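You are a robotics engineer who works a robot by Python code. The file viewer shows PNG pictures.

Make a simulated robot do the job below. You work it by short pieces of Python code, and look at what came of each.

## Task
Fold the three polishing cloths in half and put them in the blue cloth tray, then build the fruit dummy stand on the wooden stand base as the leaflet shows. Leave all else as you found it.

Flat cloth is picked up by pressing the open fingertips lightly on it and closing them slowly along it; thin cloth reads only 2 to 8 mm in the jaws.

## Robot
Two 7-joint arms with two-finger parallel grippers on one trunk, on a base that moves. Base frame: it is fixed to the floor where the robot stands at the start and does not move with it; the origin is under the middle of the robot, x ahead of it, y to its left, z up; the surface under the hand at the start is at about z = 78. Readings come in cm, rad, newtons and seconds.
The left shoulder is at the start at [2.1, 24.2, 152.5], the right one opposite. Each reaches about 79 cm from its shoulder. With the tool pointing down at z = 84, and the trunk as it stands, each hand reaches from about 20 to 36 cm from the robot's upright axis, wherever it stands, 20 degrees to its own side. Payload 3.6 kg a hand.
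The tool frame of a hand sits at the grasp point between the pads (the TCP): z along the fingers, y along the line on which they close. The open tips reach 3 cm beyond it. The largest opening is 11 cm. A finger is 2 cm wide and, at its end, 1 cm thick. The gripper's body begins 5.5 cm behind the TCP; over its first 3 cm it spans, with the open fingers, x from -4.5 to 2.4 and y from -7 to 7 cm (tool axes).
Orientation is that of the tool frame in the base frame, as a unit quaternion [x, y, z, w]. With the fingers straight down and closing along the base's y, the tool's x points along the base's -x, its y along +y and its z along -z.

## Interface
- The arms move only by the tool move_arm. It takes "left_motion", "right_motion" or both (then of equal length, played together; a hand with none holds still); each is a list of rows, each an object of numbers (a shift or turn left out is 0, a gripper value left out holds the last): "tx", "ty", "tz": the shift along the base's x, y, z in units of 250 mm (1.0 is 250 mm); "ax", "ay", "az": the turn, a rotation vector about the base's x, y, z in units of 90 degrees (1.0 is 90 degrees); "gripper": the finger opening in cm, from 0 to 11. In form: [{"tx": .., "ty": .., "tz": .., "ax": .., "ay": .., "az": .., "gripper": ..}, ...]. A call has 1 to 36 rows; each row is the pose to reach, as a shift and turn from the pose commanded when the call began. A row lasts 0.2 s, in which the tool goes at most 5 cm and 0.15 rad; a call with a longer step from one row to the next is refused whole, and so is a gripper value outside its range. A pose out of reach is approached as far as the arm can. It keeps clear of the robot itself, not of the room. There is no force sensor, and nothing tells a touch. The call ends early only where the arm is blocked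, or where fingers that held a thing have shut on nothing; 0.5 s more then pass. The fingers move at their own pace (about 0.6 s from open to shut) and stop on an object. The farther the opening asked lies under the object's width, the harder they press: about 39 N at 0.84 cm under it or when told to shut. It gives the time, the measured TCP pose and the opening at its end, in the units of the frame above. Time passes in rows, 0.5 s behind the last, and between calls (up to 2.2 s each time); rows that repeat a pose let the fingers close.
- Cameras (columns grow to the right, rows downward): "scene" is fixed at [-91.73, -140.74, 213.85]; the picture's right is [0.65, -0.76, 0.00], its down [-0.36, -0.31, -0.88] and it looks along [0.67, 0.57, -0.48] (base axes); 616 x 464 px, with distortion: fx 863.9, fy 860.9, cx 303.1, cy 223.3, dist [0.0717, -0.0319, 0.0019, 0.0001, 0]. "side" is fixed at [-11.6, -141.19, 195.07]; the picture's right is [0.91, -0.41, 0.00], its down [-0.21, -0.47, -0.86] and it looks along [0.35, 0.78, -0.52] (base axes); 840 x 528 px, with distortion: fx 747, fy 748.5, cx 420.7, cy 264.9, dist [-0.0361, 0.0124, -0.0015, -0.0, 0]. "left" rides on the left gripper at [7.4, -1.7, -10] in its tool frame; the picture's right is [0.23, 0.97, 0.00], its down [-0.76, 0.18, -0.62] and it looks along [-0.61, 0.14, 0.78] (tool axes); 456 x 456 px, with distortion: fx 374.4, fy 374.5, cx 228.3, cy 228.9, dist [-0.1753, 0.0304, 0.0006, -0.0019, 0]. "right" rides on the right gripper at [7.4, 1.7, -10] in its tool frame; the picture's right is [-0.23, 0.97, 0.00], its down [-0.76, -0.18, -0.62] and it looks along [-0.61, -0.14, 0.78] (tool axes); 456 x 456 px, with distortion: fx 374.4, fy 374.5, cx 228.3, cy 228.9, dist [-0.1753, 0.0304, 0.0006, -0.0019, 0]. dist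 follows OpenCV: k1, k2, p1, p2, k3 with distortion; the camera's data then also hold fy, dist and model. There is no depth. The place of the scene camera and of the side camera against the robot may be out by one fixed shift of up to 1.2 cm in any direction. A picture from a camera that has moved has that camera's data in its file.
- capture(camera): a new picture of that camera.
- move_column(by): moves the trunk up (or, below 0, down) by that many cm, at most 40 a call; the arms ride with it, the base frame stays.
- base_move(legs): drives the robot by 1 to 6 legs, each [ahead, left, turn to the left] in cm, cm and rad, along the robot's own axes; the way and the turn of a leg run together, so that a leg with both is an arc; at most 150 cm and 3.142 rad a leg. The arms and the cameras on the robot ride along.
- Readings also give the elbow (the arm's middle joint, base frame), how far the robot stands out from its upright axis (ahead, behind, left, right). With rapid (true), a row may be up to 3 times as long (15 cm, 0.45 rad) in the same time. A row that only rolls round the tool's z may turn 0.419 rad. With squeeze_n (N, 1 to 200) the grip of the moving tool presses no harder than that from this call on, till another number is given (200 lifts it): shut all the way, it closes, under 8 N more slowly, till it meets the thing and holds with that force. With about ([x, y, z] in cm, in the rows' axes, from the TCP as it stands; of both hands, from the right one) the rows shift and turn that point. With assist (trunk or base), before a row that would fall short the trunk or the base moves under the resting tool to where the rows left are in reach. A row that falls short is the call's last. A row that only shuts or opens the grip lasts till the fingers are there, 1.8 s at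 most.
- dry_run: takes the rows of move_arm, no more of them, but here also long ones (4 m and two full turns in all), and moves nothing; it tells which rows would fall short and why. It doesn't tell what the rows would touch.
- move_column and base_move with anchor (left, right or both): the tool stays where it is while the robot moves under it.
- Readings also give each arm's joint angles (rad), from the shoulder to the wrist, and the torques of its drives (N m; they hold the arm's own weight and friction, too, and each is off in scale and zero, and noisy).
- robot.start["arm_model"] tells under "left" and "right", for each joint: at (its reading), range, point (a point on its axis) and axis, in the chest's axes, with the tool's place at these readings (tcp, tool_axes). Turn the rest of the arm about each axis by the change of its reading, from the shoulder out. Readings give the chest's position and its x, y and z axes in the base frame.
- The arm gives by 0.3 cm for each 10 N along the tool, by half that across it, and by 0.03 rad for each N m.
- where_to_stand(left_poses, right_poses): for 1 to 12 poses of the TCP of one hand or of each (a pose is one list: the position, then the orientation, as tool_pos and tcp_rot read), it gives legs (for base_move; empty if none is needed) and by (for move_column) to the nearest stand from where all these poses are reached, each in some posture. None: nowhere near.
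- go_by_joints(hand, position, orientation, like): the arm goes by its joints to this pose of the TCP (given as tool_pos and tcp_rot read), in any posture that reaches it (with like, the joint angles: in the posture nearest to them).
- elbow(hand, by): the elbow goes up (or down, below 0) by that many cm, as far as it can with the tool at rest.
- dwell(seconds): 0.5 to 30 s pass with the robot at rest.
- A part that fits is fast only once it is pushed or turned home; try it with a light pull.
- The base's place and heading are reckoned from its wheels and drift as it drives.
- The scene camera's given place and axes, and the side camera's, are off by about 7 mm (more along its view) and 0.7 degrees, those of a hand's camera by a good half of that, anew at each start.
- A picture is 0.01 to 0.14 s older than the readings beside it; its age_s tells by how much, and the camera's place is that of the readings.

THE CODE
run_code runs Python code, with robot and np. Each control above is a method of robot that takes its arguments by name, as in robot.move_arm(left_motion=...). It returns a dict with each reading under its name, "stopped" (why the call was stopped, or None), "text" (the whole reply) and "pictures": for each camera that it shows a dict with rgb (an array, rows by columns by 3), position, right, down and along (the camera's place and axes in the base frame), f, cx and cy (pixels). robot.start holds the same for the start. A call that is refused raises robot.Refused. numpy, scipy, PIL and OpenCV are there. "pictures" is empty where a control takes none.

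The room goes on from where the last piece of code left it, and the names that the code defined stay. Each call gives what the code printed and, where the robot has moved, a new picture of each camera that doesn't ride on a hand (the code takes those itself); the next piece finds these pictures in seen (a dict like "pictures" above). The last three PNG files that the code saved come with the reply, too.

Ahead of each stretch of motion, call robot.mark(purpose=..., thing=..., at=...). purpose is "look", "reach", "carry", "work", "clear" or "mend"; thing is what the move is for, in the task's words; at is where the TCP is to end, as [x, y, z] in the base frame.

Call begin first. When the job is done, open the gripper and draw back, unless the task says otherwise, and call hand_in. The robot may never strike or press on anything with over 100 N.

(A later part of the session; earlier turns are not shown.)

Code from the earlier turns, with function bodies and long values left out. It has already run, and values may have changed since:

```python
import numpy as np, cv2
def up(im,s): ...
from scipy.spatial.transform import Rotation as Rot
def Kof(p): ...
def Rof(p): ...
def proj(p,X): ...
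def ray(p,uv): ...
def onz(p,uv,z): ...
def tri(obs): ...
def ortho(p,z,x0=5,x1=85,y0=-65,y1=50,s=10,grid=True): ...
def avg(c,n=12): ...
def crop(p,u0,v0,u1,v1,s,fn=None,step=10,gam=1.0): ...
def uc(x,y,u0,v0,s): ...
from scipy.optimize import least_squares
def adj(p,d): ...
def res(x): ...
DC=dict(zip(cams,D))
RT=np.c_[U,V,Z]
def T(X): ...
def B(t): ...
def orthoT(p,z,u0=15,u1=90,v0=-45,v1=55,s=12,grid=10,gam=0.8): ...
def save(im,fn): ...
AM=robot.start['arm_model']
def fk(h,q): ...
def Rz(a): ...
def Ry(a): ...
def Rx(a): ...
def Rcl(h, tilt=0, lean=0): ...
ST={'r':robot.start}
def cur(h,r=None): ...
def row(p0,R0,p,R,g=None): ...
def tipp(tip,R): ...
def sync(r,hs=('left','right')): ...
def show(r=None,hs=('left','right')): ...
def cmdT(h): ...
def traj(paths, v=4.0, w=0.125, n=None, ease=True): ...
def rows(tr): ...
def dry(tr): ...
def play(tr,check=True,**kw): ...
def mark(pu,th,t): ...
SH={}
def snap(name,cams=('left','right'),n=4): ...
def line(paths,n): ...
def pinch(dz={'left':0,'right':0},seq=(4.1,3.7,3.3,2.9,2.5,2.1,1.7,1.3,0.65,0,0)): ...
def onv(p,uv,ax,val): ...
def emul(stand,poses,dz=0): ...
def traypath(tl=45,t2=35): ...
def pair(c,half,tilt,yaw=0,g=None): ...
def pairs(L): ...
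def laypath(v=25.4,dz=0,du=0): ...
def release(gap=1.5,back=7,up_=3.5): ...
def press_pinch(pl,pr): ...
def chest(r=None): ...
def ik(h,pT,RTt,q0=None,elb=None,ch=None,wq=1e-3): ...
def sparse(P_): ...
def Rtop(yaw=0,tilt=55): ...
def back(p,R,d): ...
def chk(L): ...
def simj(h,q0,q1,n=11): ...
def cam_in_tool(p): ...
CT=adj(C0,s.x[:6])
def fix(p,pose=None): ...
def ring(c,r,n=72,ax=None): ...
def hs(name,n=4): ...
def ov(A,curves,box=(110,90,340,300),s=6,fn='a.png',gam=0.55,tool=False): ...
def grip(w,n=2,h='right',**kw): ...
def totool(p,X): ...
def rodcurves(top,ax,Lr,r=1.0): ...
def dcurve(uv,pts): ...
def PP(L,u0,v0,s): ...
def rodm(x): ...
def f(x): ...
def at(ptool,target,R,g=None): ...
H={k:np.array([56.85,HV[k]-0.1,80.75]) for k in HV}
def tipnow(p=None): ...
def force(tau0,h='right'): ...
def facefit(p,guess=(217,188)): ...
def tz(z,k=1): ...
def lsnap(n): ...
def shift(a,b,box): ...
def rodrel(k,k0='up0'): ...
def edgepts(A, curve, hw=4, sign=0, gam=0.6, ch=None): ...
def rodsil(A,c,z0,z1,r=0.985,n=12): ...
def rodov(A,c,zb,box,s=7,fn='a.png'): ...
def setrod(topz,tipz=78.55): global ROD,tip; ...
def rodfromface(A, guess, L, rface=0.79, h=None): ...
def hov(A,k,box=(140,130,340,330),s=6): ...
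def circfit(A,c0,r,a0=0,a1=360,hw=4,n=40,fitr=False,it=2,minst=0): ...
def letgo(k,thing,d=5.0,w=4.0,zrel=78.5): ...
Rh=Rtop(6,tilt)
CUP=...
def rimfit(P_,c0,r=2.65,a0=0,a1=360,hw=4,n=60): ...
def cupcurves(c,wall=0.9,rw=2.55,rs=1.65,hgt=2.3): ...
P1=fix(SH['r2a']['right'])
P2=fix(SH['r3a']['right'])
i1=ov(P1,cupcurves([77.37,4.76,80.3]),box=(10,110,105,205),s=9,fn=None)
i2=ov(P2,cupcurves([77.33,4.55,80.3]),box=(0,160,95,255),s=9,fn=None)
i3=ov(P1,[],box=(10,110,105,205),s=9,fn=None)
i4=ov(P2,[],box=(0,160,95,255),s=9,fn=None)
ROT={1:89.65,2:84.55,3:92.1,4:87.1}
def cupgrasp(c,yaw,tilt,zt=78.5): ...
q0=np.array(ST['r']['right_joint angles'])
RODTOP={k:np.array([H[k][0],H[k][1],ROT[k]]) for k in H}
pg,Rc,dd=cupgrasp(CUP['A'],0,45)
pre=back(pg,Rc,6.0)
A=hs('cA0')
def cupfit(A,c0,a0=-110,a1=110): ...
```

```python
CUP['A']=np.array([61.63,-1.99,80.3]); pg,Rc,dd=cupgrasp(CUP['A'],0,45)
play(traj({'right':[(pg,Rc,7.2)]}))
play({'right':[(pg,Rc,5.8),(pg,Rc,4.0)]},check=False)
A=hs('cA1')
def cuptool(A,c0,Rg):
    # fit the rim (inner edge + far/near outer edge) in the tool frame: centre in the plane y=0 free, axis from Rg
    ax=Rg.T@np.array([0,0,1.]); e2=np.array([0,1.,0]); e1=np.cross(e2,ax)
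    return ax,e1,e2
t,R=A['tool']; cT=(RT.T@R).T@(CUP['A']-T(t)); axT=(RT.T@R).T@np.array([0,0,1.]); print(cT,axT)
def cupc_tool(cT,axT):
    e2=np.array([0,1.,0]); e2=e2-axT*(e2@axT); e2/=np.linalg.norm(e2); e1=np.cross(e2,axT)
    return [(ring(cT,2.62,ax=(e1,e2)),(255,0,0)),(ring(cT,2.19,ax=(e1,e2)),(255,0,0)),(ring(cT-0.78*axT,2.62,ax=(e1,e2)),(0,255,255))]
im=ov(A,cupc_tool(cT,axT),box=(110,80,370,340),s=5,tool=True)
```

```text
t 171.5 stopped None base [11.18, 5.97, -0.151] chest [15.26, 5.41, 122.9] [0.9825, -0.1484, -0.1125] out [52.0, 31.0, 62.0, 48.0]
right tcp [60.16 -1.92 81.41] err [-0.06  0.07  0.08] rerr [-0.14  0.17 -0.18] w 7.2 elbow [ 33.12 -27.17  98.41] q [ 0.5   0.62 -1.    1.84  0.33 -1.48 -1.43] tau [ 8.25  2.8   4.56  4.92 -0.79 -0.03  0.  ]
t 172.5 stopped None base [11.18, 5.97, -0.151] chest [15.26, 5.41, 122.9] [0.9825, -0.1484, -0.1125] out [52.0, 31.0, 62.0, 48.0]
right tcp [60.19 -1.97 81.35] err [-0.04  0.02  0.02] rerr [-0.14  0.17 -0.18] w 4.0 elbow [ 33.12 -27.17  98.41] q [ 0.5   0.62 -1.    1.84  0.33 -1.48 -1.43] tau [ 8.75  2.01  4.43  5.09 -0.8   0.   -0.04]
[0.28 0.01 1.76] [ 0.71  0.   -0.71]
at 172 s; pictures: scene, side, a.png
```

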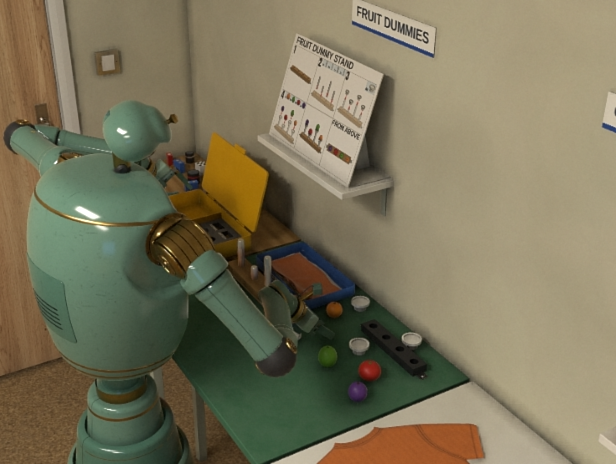

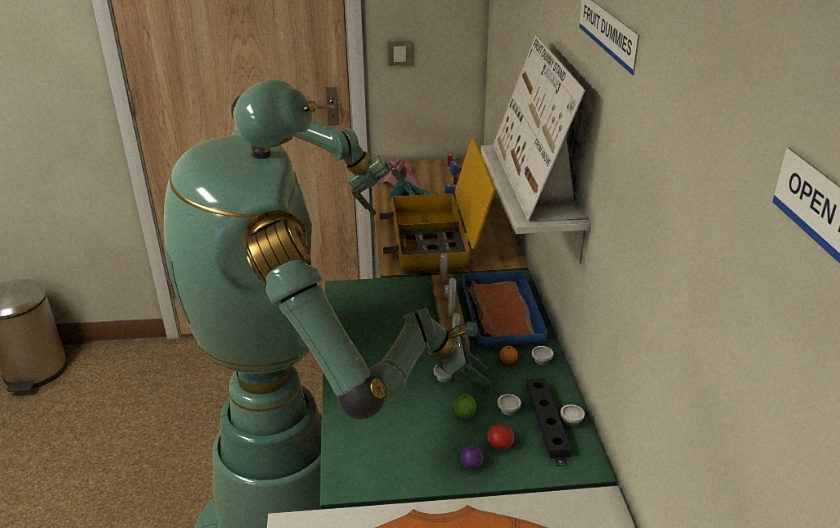

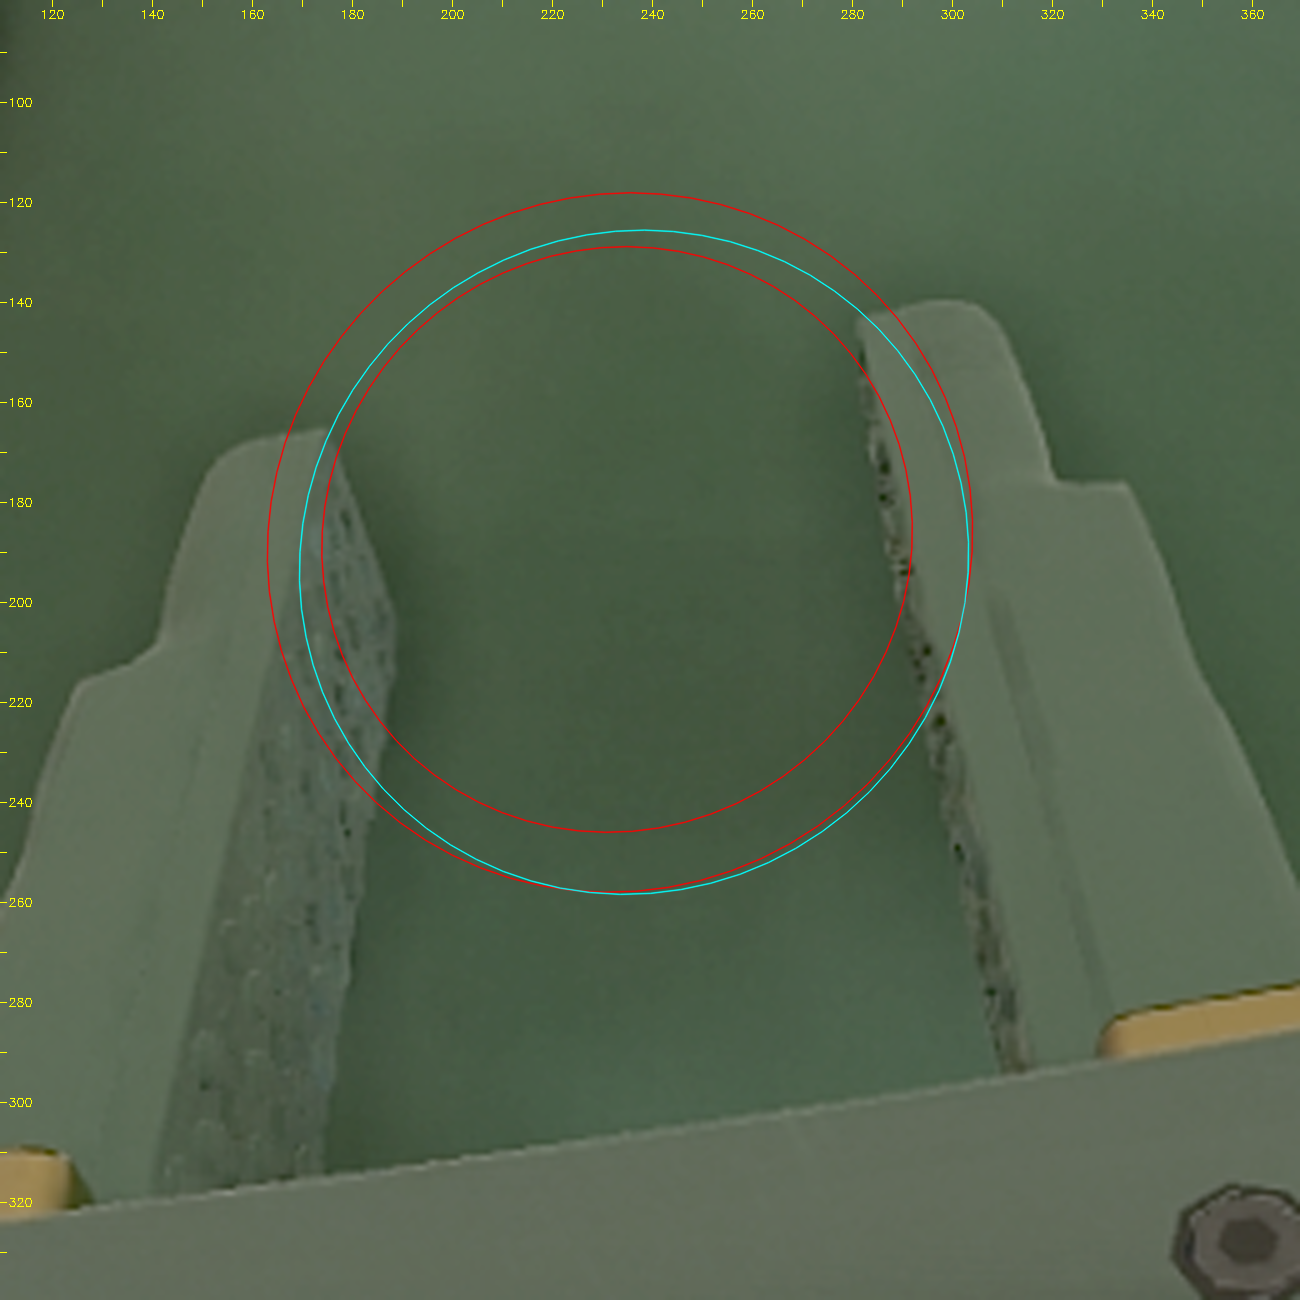

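```python
S=snap('cA_slip',('side','scene','left'),n=8)
i1=crop(S['side'],410,320,520,420,9,gam=0.7); i2=crop(S['scene'],270,280,370,380,9,gam=0.7)
save(np.hstack([i1,i2]),'a.png')
save(up(((A['rgb']/255.)**0.6*255).astype(np.uint8),2),'b.png')
print(ST['r']['text'][:1500])
```

```text
time: 172.5
left_tool_pos: [57.18, 37.59, 100.94]
left_tcp_rot: [0.775, 0.557, 0.175, 0.244]
left_width: 11.0
left_joint angles: [1.211, 1.656, -1.36, 2.323, 1.299, -0.99, -0.614]
left_joint torques: [6.92, 4.74, 8.22, 1.22, -0.29, 0.24, 0.07]
left_elbow: [25.91, 59.9, 123.2]
right_tool_pos: [56.34, -21.26, 81.35]
right_tcp_rot: [0.912, -0.152, 0.376, 0.064]
right_width: 4.0
right_joint angles: [0.496, 0.618, -1.004, 1.841, 0.332, -1.475, -1.433]
right_joint torques: [8.75, 2.01, 4.43, 5.09, -0.8, 0.0, -0.04]
right_elbow: [22.6, -36.4, 98.41]
right joints allow a turn about the tool's z of: [2.618, -2.618]
trunk travel left (down, up): [-34.2, 42.1]
robot x, y, heading: [11.18, 5.97, -0.151]
stands out: [52.0, 31.0, 62.0, 48.0]
chest position: [15.26, 5.41, 122.9]
chest axes: [[0.9825, -0.1484, -0.1125], [0.1494, 0.9888, -0.0001], [0.1113, -0.0167, 0.9936]]
at 172 s; pictures: a.png, b.png
```

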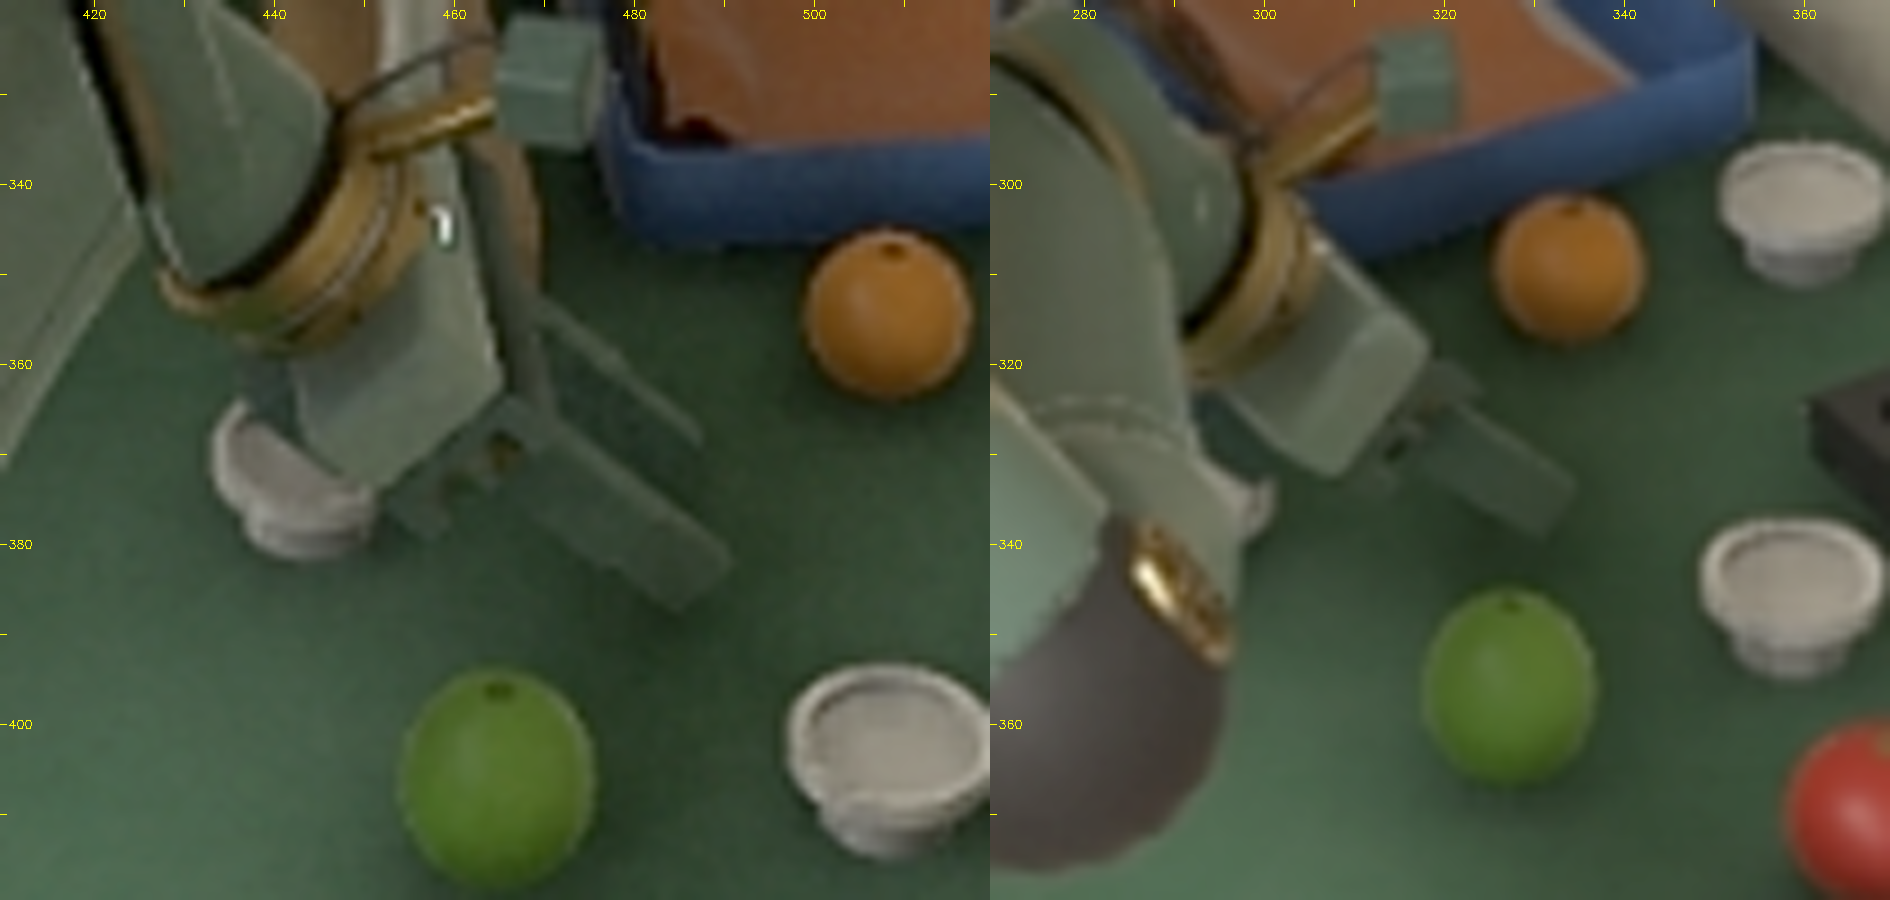

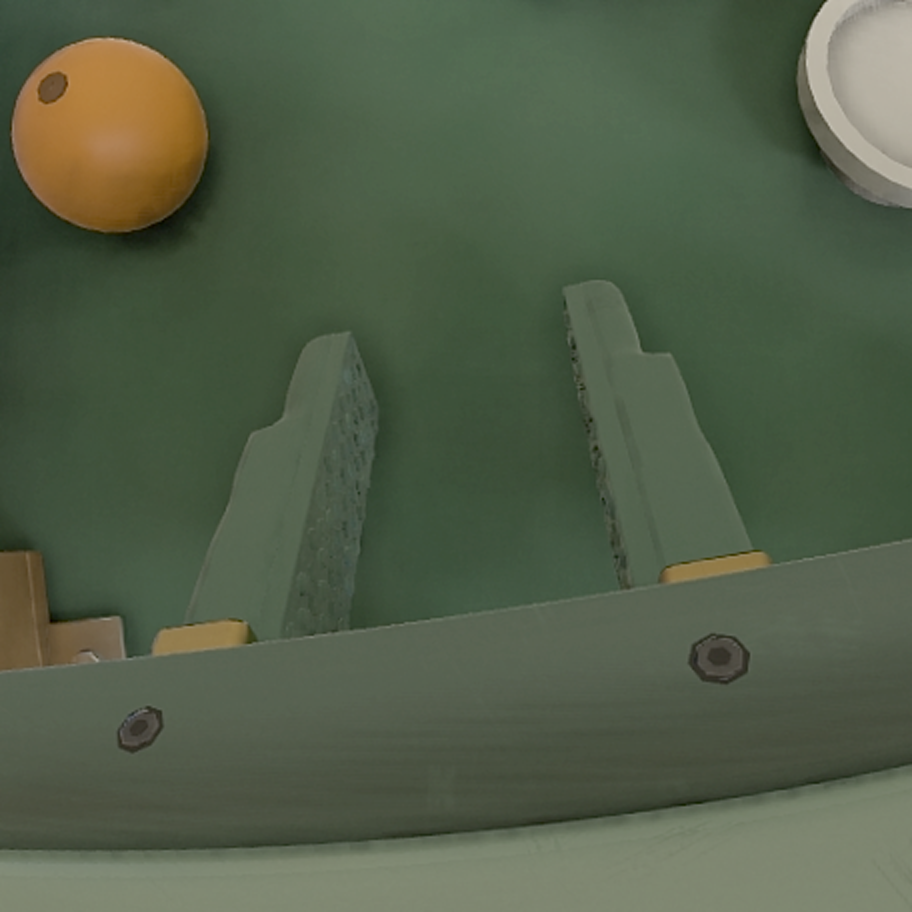

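```python
sd=S['side']; old=adj(seen['side'],DC['side'])
# stem-bottom front point of the displaced cup and of cup B, for an offset
pA=T(onz(sd,uc(308,558,410,320,9),78.0)); pB=T(onz(sd,uc(888,857,410,320,9),78.0)); print(pA,pB,CUP['B']+(pA-pB))
cA2=CUP['B']+(pA-pB); off=T(onz(sd,uc(888,738,410,320,9),80.3))-CUP['B']; print(off)
cv=cupcurves(cA2+off,rs=1.8,wall=0.78,rw=2.62)[:4]+cupcurves(CUP['B']+off,rs=1.8,wall=0.78,rw=2.62)[:4]
im=ov(sd,cv,box=(420,350,530,425),s=12,gam=0.7)
for uv,y in (((175,166),-2),((188.5,204),-2),((143,318),-2),((173,315),-2),((281,144),2)):
    d=ray(CT,np.array(uv,float))[0]; print(CT['position']+d*(y-CT['position'][1])/d[1])
```

```text
[52.61 -1.   78.  ] [ 65.62 -13.87  78.  ] [52.73  0.87 80.3 ]
[ 0.11 -0.06  0.  ]
[ 1.11 -2.    2.64]
[-0.69 -2.    2.63]
[ 0.95 -2.   -4.39]
[-0.77 -2.   -2.96]
[1.96 2.   0.97]
at 172 s; pictures: a.png
```

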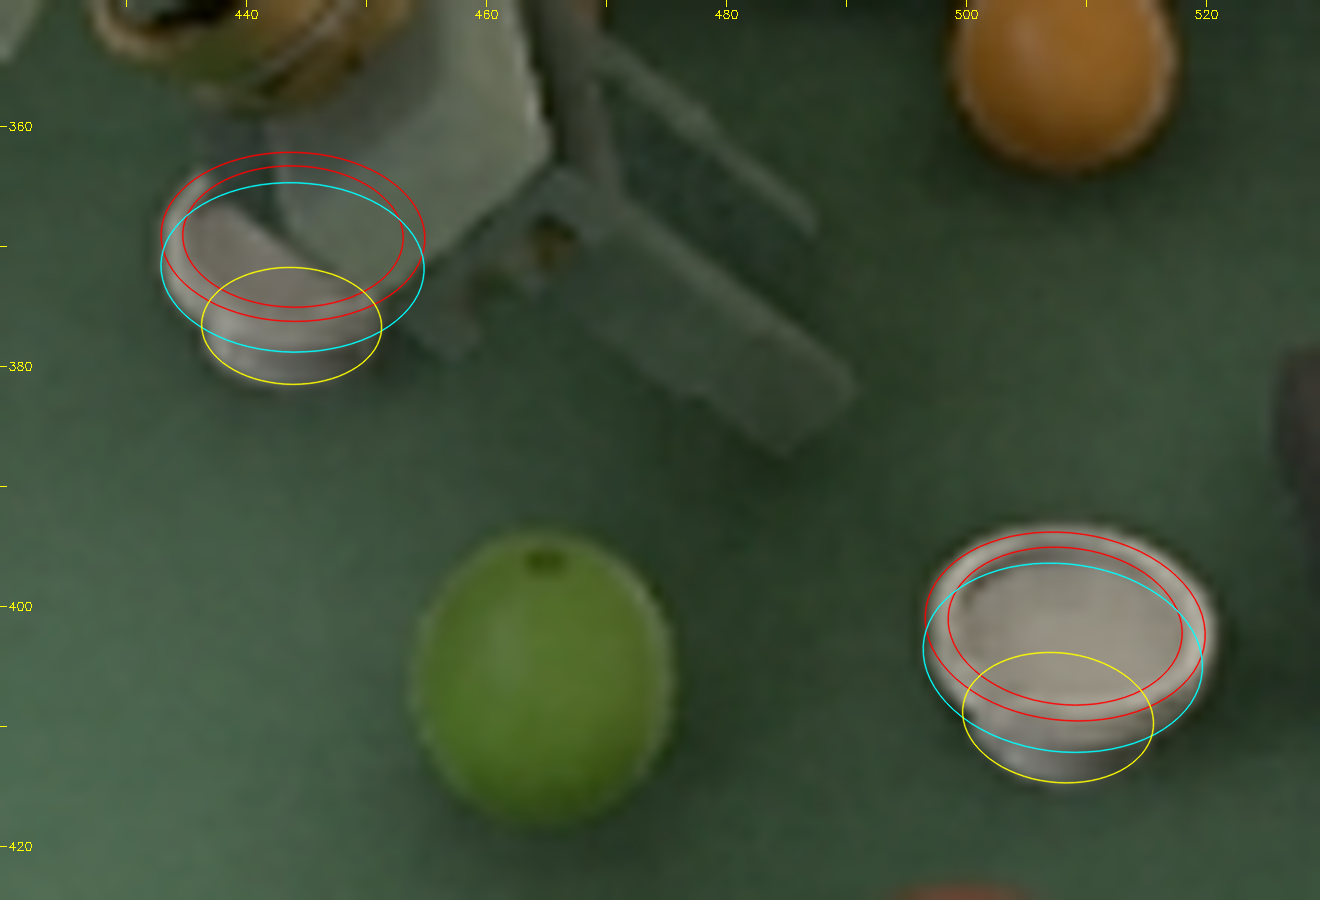

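```python
CUP['A']=np.array([52.75,0.8,80.3]); pg,Rc,dd=cupgrasp(CUP['A'],0,45); pre=back(pg,Rc,5.0)
p,_=cmdT('right')
mark('mend','first cup',pg)
play(traj({'right':[(p+[-1.5,0.2,3.6],Rc,5.0),((53.5,-0.3,85.8),Rc,6.8),(pre,Rc,7.2)]},v=3.5))
A=hs('cA2'); f_=cupfit(A,CUP['A']); print(f_)
im=ov(A,cupcurves(f_[0])[:2],box=(0,0,456,456),s=2)
```

```text
t 174.4 stopped None base [11.18, 5.97, -0.151] chest [15.26, 5.41, 122.9] [0.9825, -0.1484, -0.1125] out [48.0, 31.0, 62.0, 46.0]
right tcp [47.78  0.86 84.95] err [-0.03  0.06  0.09] rerr [-0.02  0.19  0.11] w 7.1 elbow [ 26.83 -26.99  95.6 ] q [ 0.26  0.57 -1.04  2.22  0.26 -1.89 -1.26] tau [ 5.    1.61  2.99  5.77 -0.64 -0.15 -0.02]
(array([52.64,  0.55, 80.3 ]), np.float64(2.6268489991546273), np.float64(0.004843606129753875))
at 174 s; pictures: scene, side, a.png
```

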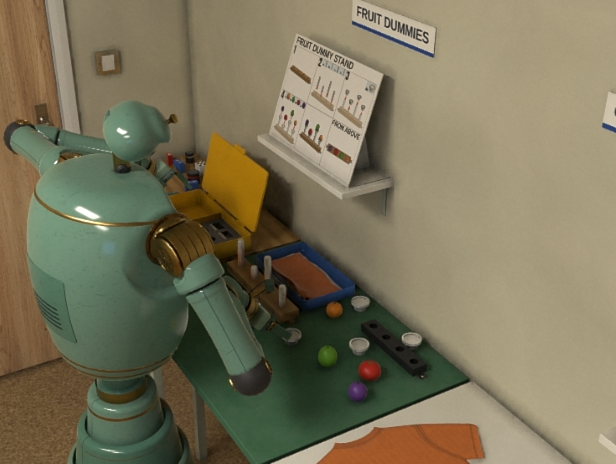

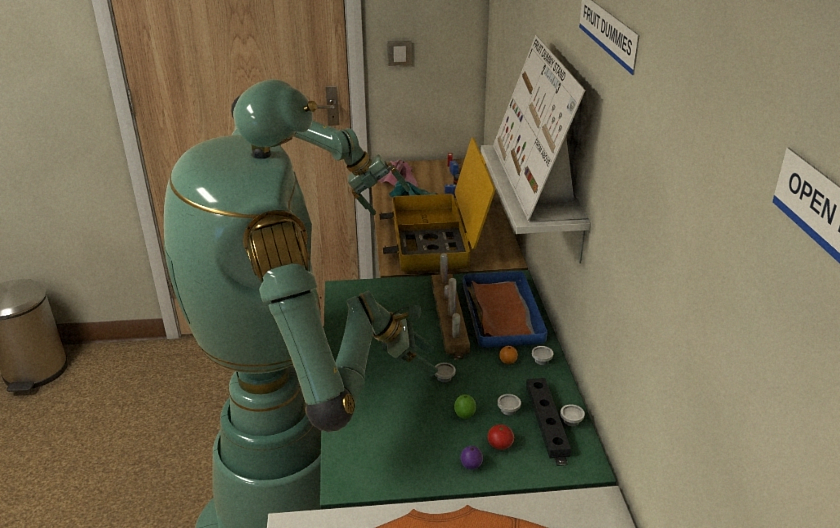

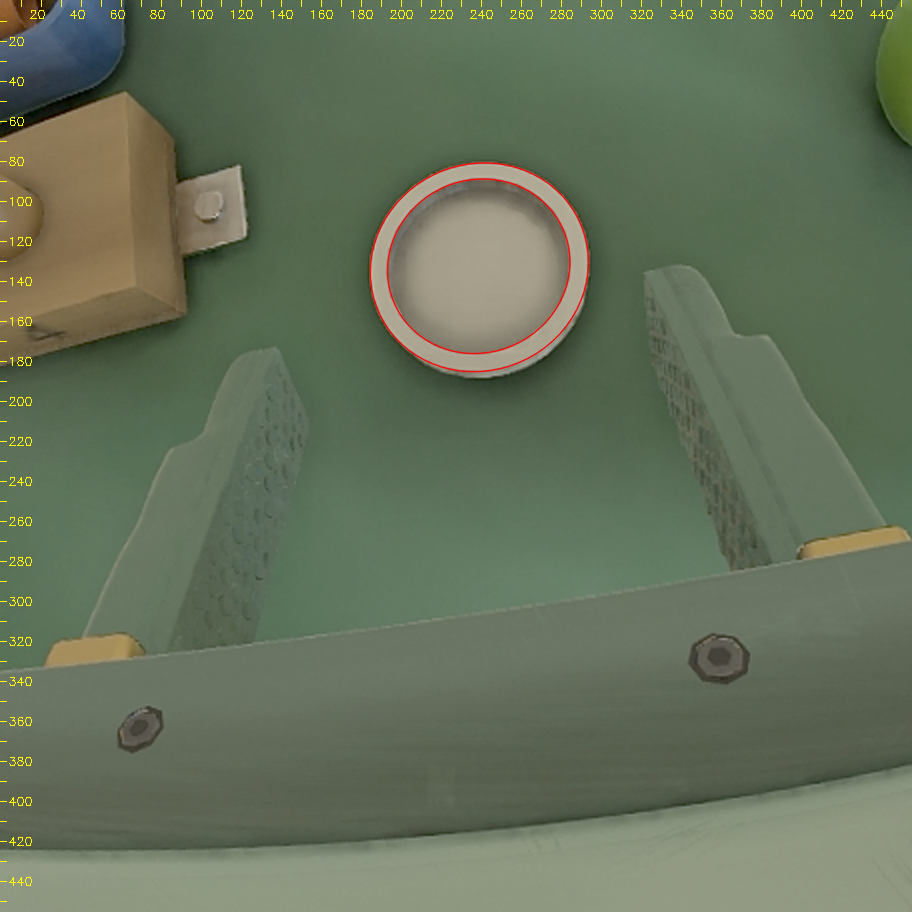

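```python
CUP['A']=f_[0]; pg,Rc,dd=cupgrasp(CUP['A'],0,45,zt=78.35); pg=pg+[-0.1,0,0]
play(traj({'right':[(pg,Rc,6.6)]}))
A0=hs('cA3'); f0=cupfit(A0,CUP['A'],-70,70); print(f0)
i0=ov(A0,cupcurves(CUP['A'])[:2],box=(110,80,370,340),s=3,fn=None)
if np.linalg.norm(f0[0]-CUP['A'])<0.3:
    grip(0.0,1,squeeze_n=7)
A=hs('cA4'); print(cupfit(A,CUP['A'],-70,70))
i1=ov(A,cupcurves(CUP['A'])[:2],box=(110,80,370,340),s=3,fn=None); save(np.hstack([i0,i1]),'a.png')
```

```text
t 175.5 stopped None base [11.18, 5.97, -0.151] chest [15.26, 5.41, 122.9] [0.9825, -0.1484, -0.1125] out [48.0, 31.0, 62.0, 46.0]
right tcp [51.31  0.53 81.16] err [ 0.02 -0.02 -0.02] rerr [-0.08  0.18 -0.03] w 6.69 elbow [ 28.92 -26.93  96.19] q [ 0.34  0.58 -1.07  2.03  0.23 -1.69 -1.28] tau [ 5.97  2.03  3.38  6.24 -0.79 -0.11 -0.01]
(array([52.62,  0.49, 80.3 ]), np.float64(2.6191219577379186), np.float64(0.0040725467581625985))
t 177.1 stopped None base [11.18, 5.97, -0.151] chest [15.24, 5.41, 122.9] [0.9825, -0.1485, -0.1123] out [48.0, 31.0, 62.0, 46.0]
right tcp [51.28  0.55 81.28] err [-0.    0.01  0.1 ] rerr [0.04 0.09 0.02] w 5.13 elbow [ 28.83 -26.94  96.31] q [ 0.34  0.58 -1.07  2.04  0.22 -1.69 -1.28] tau [ 5.46  1.27  3.28  5.64 -0.59 -0.02  0.02]
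(array([52.64,  0.58, 80.3 ]), np.float64(2.6298756297491312), np.float64(0.003744530090544096))
at 177 s; pictures: scene, side, a.png
```

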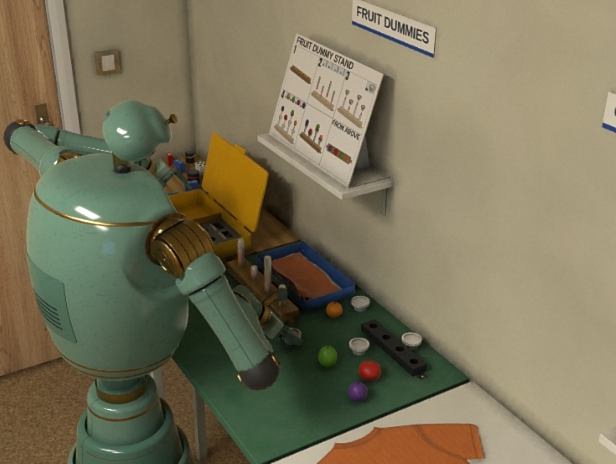

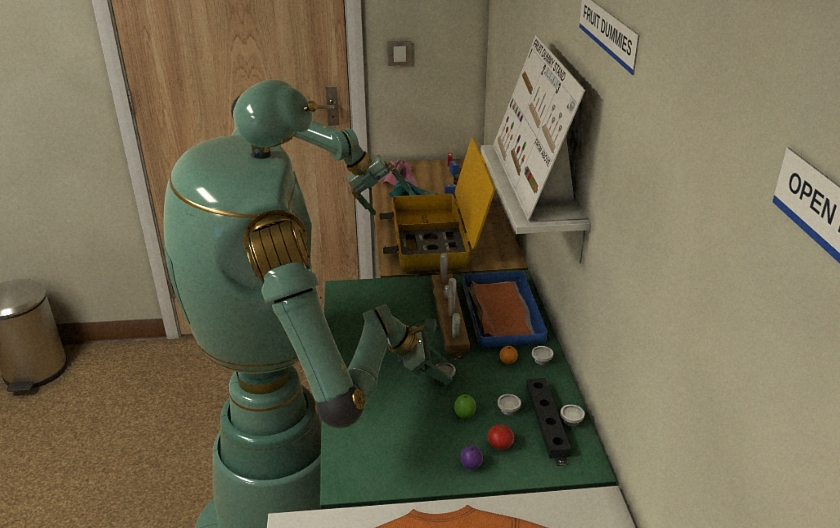

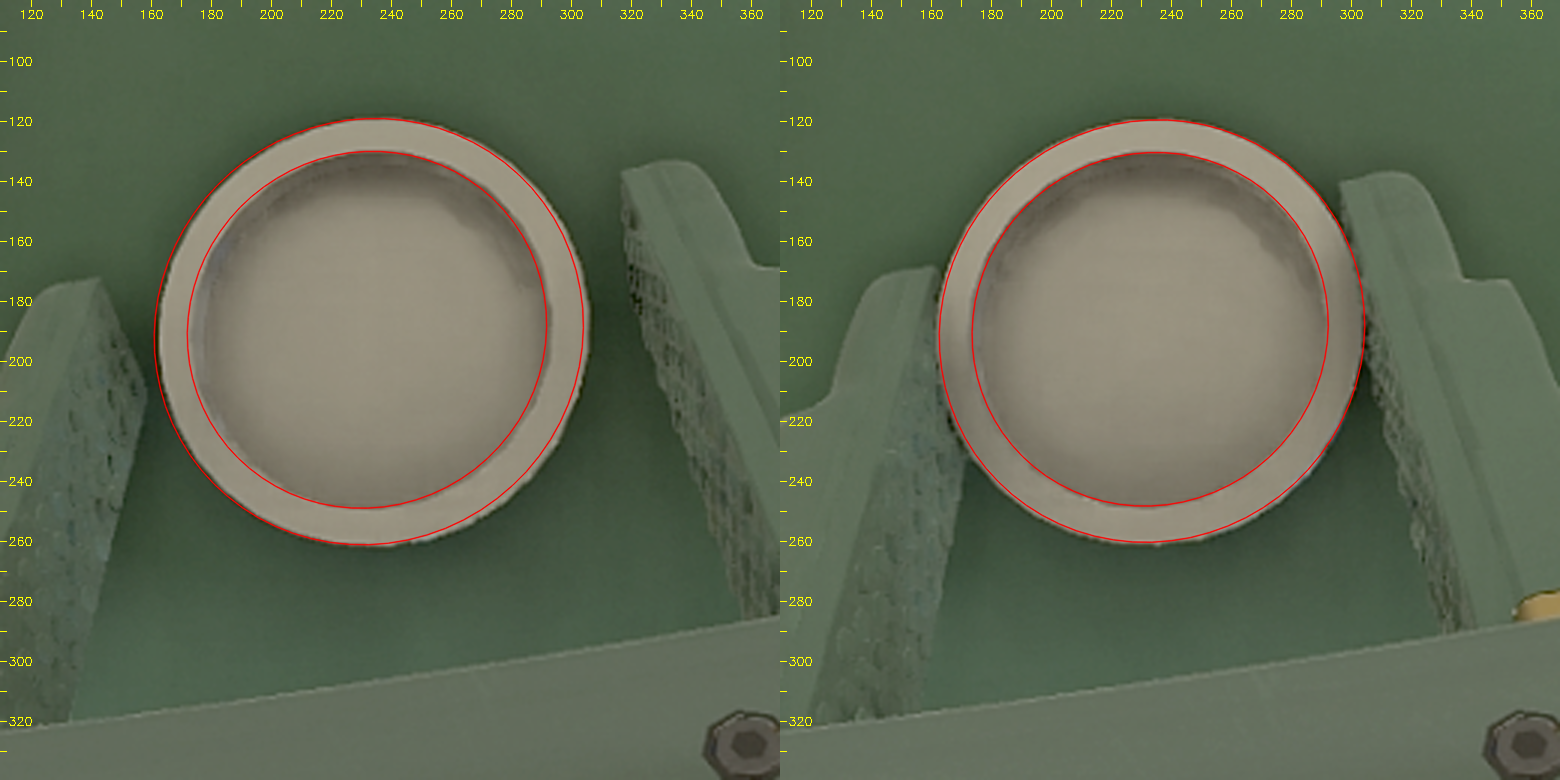

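```python
def cupin(A,cT0,ax0,fitax=False,rin=2.19,rout=2.62):
    cT_,ax_=np.array(cT0,float),np.array(ax0,float)
    Q=dict(CT); Q['rgb']=A['rgb']
    def geo(x):
        a=Rot.from_rotvec([0,x[3],0]).apply(ax0) if fitax else np.array(ax0,float); e2=np.array([0,1.,0]); e2=e2-a*(e2@a); e2/=np.linalg.norm(e2); return x[:3],a,(np.cross(e2,a),e2)
    x=np.r_[cT_,0.]
    for hw in (4,2,1.5):
        c_,a,e=geo(x); ang=np.radians(np.r_[np.linspace(-55,55,30),np.linspace(125,235,30)]); cir=lambda c_,e,r,an: c_+r*(np.outer(np.cos(an),e[0])+np.outer(np.sin(an),e[1]))
        po=np.vstack([edgepts(Q,proj(CT,cir(c_,e,rout,an)),hw)[0] for an in (ang[:30],ang[30:])])
        pi_=edgepts(Q,proj(CT,cir(c_,e,rin,np.linspace(0,2*np.pi,60))),hw)[0]
        def f(x):
            c_,a,e=geo(x); o=[]
            for pts,r in ((po,rout),(pi_,rin)):
                d=ray(CT,pts); X=CT['position']+d*(((c_-CT['position'])@a)/(d@a))[:,None]; o+=list(np.linalg.norm(X-c_,axis=1)-r)
            return o+[0.01*x[3]]
        s=least_squares(f,x,loss='soft_l1',f_scale=0.01); x=s.x
    c_,a,e=geo(x); return c_,a,np.degrees(x[3]),np.median(np.abs(s.fun))
t,R=A['tool']; Rg=RT.T@R; cT=Rg.T@(np.array([52.64,0.58,80.3])-T(t)); axT=Rg.T@np.array([0,0,1.]); print(cT,axT)
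print(cupin(A,cT,axT)); print(cupin(A,cT,axT,True))
def cz(k,zb,du=0.0): return at(cT,np.array([RODTOP[k][0],RODTOP[k][1],zb+2.3])-du*Rh[:,2]*[1,1,0]/np.linalg.norm(Rh[:2,2]),Rh,0.0)
RODTOP[2]=np.array([57.03,29.88,84.55]); Rh=Rtop(8,45)
p,_=cmdT('right'); ph=cz(2,85.3,5.2)[0]
mark('carry','first cup',cz(2,83.3)[0])
play(traj({'right':[(p+[-0.3,0.3,3.5],Rc,0.0),((49.8,8,88.0),Rtop(2,45),0.0),((49.6,21,88.8),Rtop(6,45),0.0),(ph,Rh,0.0)]},v=3.5))
A=hs('cA5'); print(cupin(A,cT,axT)); print(cupin(A,cT,axT,True))
def cov(A,box=(0,0,456,456),s=3,fn='a.png'):
    t,R=A['tool']; cv=[(T((R@c_.T).T+t),col) for c_,col in cupc_tool(cT,axT)[:2]]
    cv+=[(ring(RODTOP[k],0.79),(255,0,0)) for k in RODTOP]+[(ring(H[k],1.04),(0,255,0)) for k in H]
    cv=[(c_,col) for c_,col in cv if np.all(((B(c_)-A['position'])@A['along'])/np.linalg.norm(B(c_)-A['position'],axis=1)>0.68)]
    return ov(A,cv,box=box,s=s,fn=fn)
im=cov(A)
```

```text
[ 0.27 -0.02  1.66] [ 0.71 -0.   -0.71]
(array([ 0.31, -0.01,  1.58]), array([ 0.71, -0.  , -0.71]), np.float64(0.0), np.float64(0.007010606043775347))
(array([ 0.31, -0.01,  1.58]), array([ 0.7 , -0.  , -0.71]), np.float64(0.3257415566254039), np.float64(0.006658251822278416))
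t 180.5 stopped None base [11.18, 5.97, -0.151] chest [15.27, 5.42, 122.89] [0.9825, -0.1484, -0.1126] out [48.0, 31.0, 62.0, 30.0]
right tcp [50.47 28.87 88.52] err [-0.07 -0.07 -0.06] rerr [-0.16 -0.14  0.17] w 5.13 elbow [32.61 -1.15 97.31] q [ 0.63 -0.23 -1.19  1.44  0.27 -1.92 -1.32] tau [ 8.88 -8.36  2.52  6.47 -0.69 -0.09 -0.03]
(array([ 0.31, -0.01,  1.58]), array([ 0.71, -0.  , -0.71]), np.float64(0.0), np.float64(0.008559923931949598))
(array([ 0.3 , -0.01,  1.59]), array([ 0.7 , -0.  , -0.72]), np.float64(0.6913702611843114), np.float64(0.009038231046332168))
at 181 s; pictures: scene, side, a.png
```

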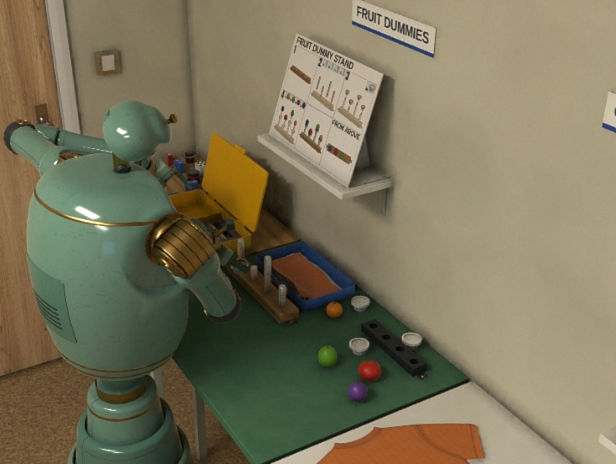

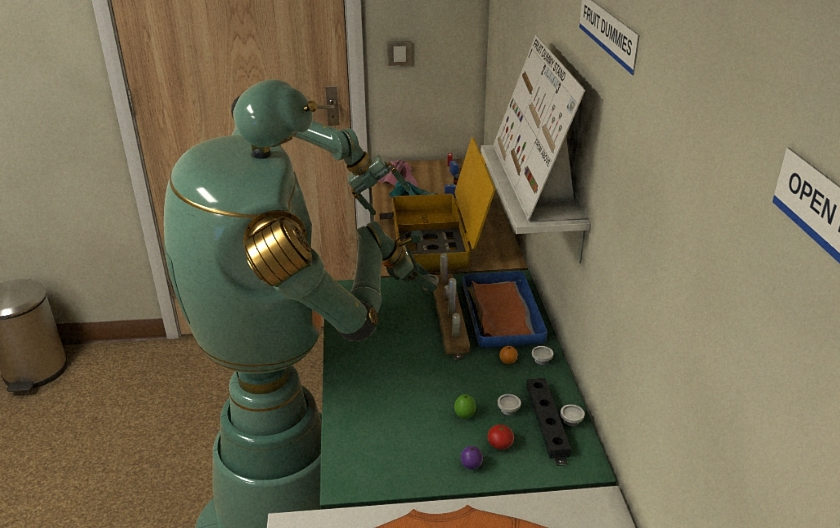

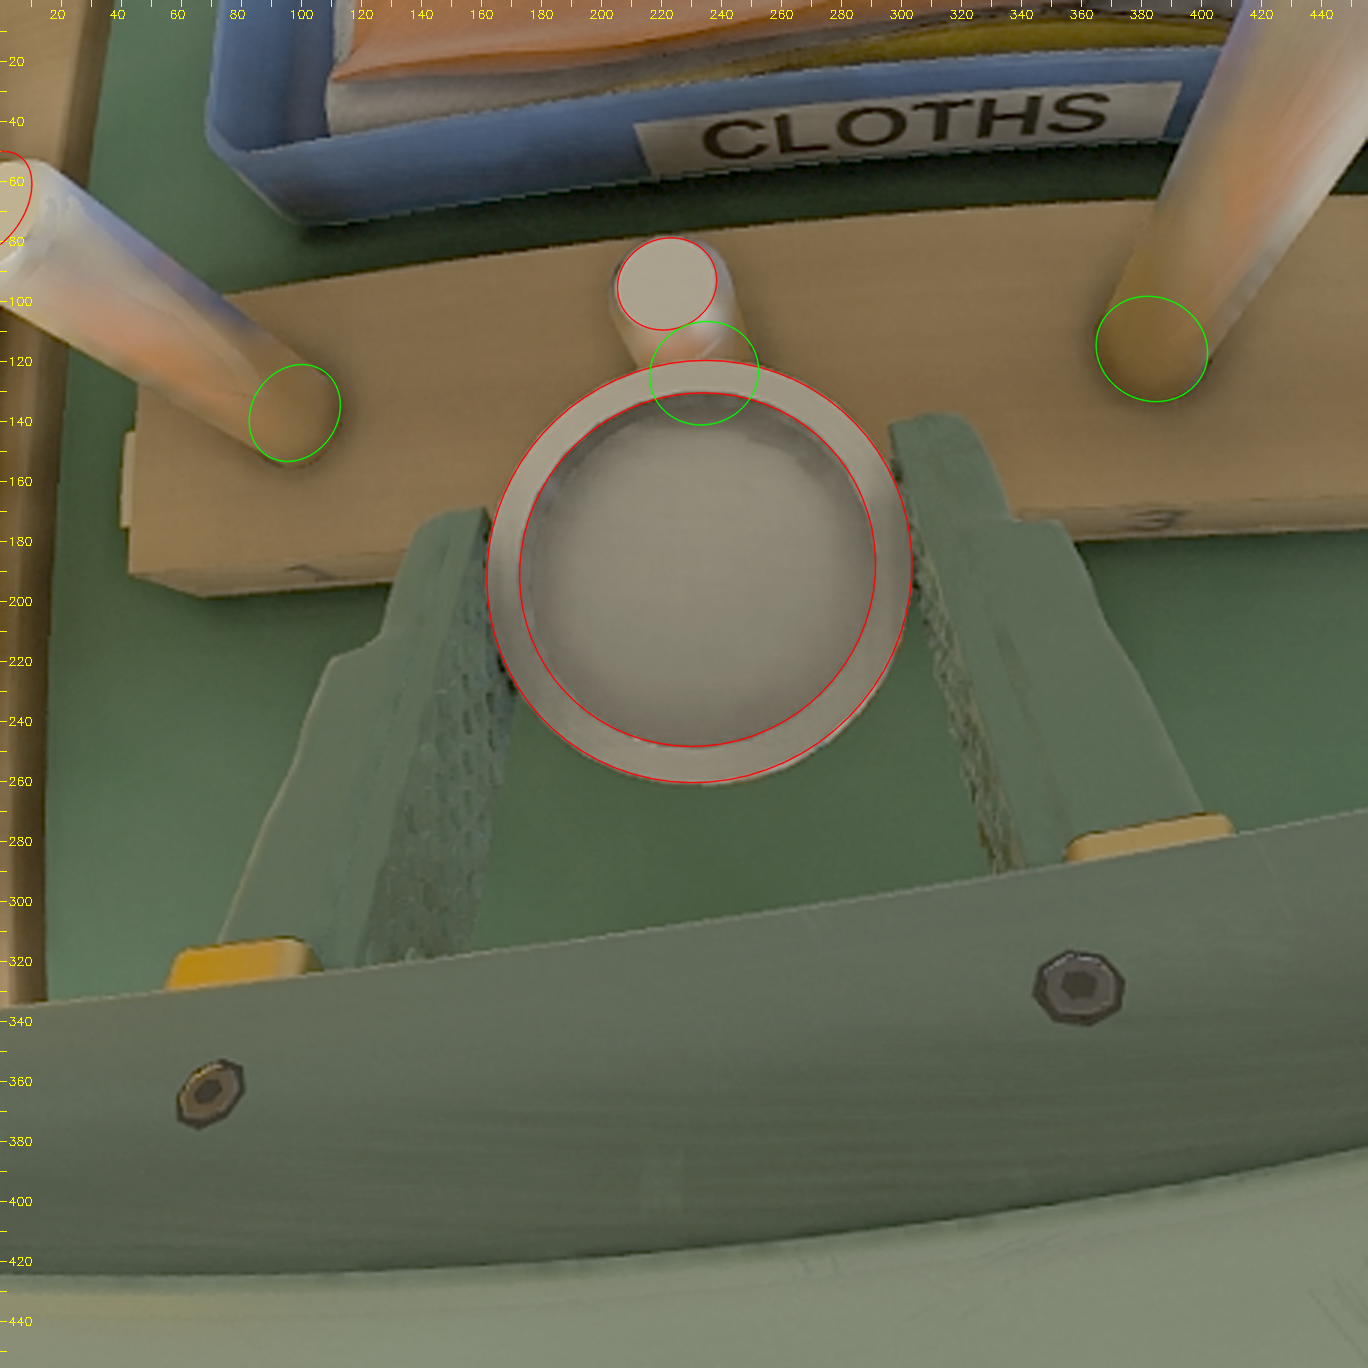

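```python
rf=circfit(A,RODTOP[2],0.79,0,360,hw=2,fitr=True); print(rf)
RODTOP[2]=rf[0]; cT=np.array([0.29,-0.01,1.62])
def cupnow(): 
    t,R=cur('right'); return T(t+R@cT)-[0,0,2.3]
tau0=np.array(ST['r']['right_joint torques'])
tr=traj({'right':[cz(2,85.3,1.5),cz(2,85.15,0.0)]},v=2.5); tr['right']+=[cz(2,z) for z in (84.9,84.55,84.2,83.9)]
play(tr); print(cupnow(),RODTOP[2])
A=hs('cA6'); print(cupin(A,cT,axT,True)); tau0=np.array(ST['r']['right_joint torques'])
im=cov(A,(0,100,456,330),3)
SL=snap('cA6L',('left',)); save(crop(SL['left'],150,200,270,320,7,gam=0.7),'b.png')
```

```text
(array([57.03, 29.9 , 84.55]), np.float64(0.8032793352174947), np.float64(0.00660285137894856))
t 182.6 stopped None base [11.18, 5.97, -0.151] chest [15.28, 5.42, 122.89] [0.9825, -0.1484, -0.1127] out [53.0, 31.0, 62.0, 31.0]
right tcp [55.69 29.68 87.08] err [-0.01 -0.02 -0.06] rerr [-0.16 -0.14  0.17] w 5.13 elbow [35.48 -0.27 99.52] q [ 0.75 -0.24 -1.18  1.24  0.29 -1.72 -1.37] tau [10.02 -7.45  2.9   6.04 -0.8  -0.11  0.04]
[57.02 29.88 83.84] [57.03 29.9  84.55]
(array([ 0.3 , -0.01,  1.6 ]), array([ 0.69, -0.  , -0.72]), np.float64(0.9178206123511422), np.float64(0.007884945278462396))
at 183 s; pictures: scene, side, a.png, b.png
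```

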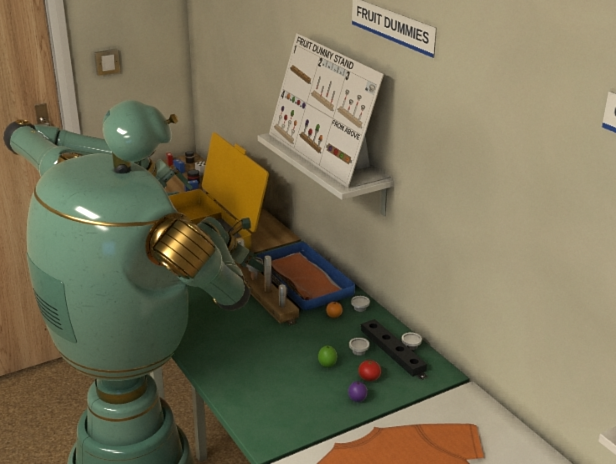

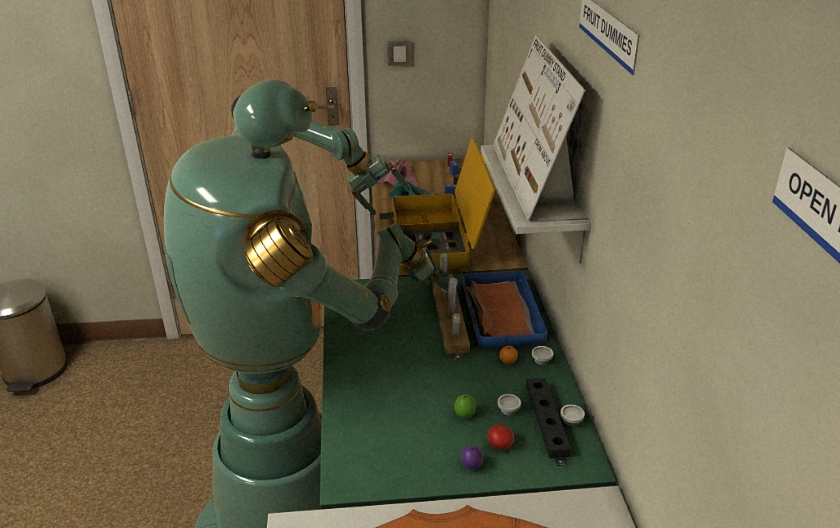

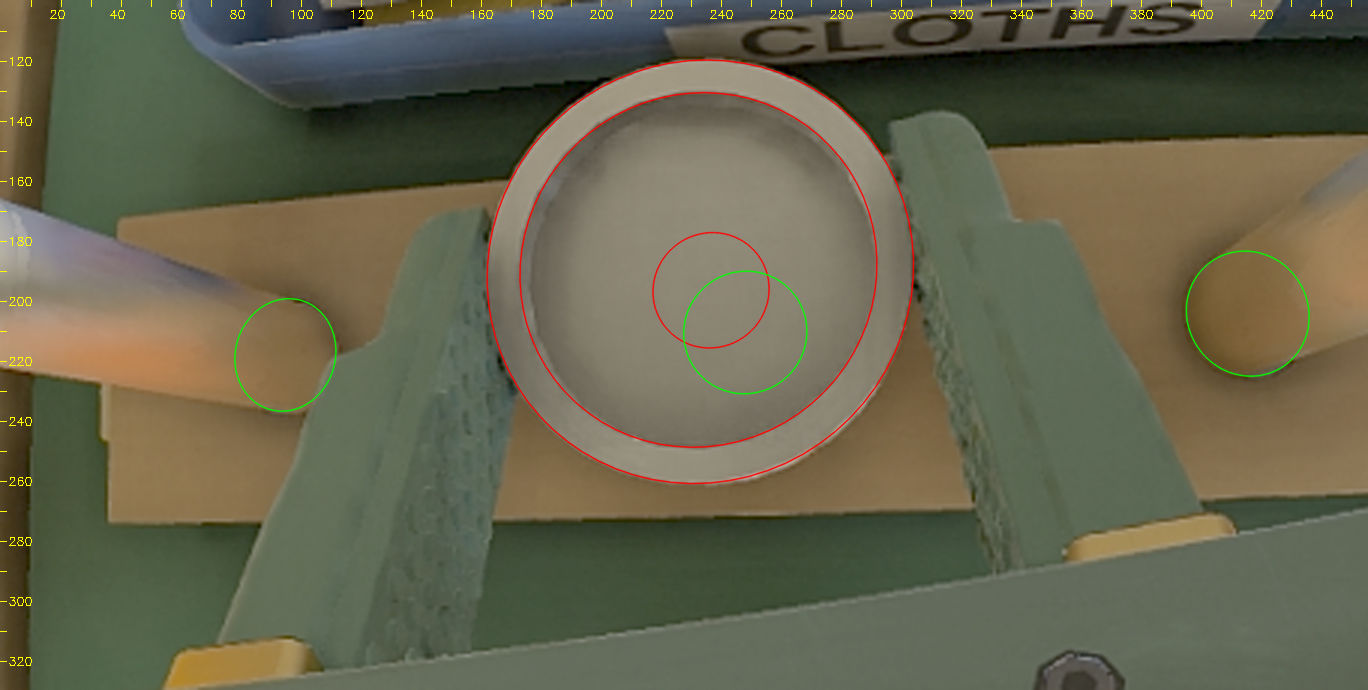

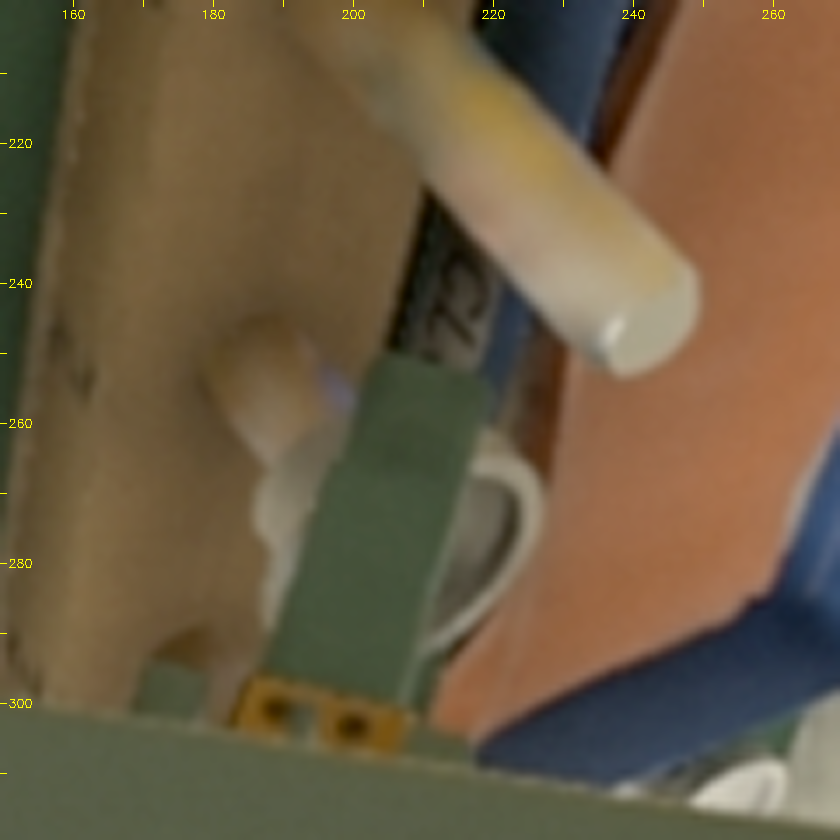

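```python
mark('work','first cup',cz(2,83.0)[0])
play({'right':[cz(2,z) for z in (83.6,83.3,83.0)]},check=False); print(cupnow(),force(tau0))
A=hs('cA7'); print(cupin(A,cT,axT,True))
```

```text
t 183.5 stopped None base [11.18, 5.97, -0.151] chest [15.26, 5.43, 122.9] [0.9825, -0.1484, -0.1125] out [53.0, 31.0, 62.0, 31.0]
right tcp [55.69 29.69 86.29] err [-0.   -0.01  0.05] rerr [-0.15 -0.18  0.16] w 5.13 elbow [35.41 -0.4  99.49] q [ 0.75 -0.24 -1.19  1.21  0.28 -1.69 -1.36] tau [ 8.9  -7.15  2.52  4.81 -0.32 -0.09  0.04]
[57.03 29.89 83.05] [ 1.23  2.02 -4.03]
(array([ 0.29, -0.01,  1.6 ]), array([ 0.69, -0.  , -0.72]), np.float64(1.2431921711312368), np.float64(0.007429213360304665))
at 183 s; pictures: scene, side
```

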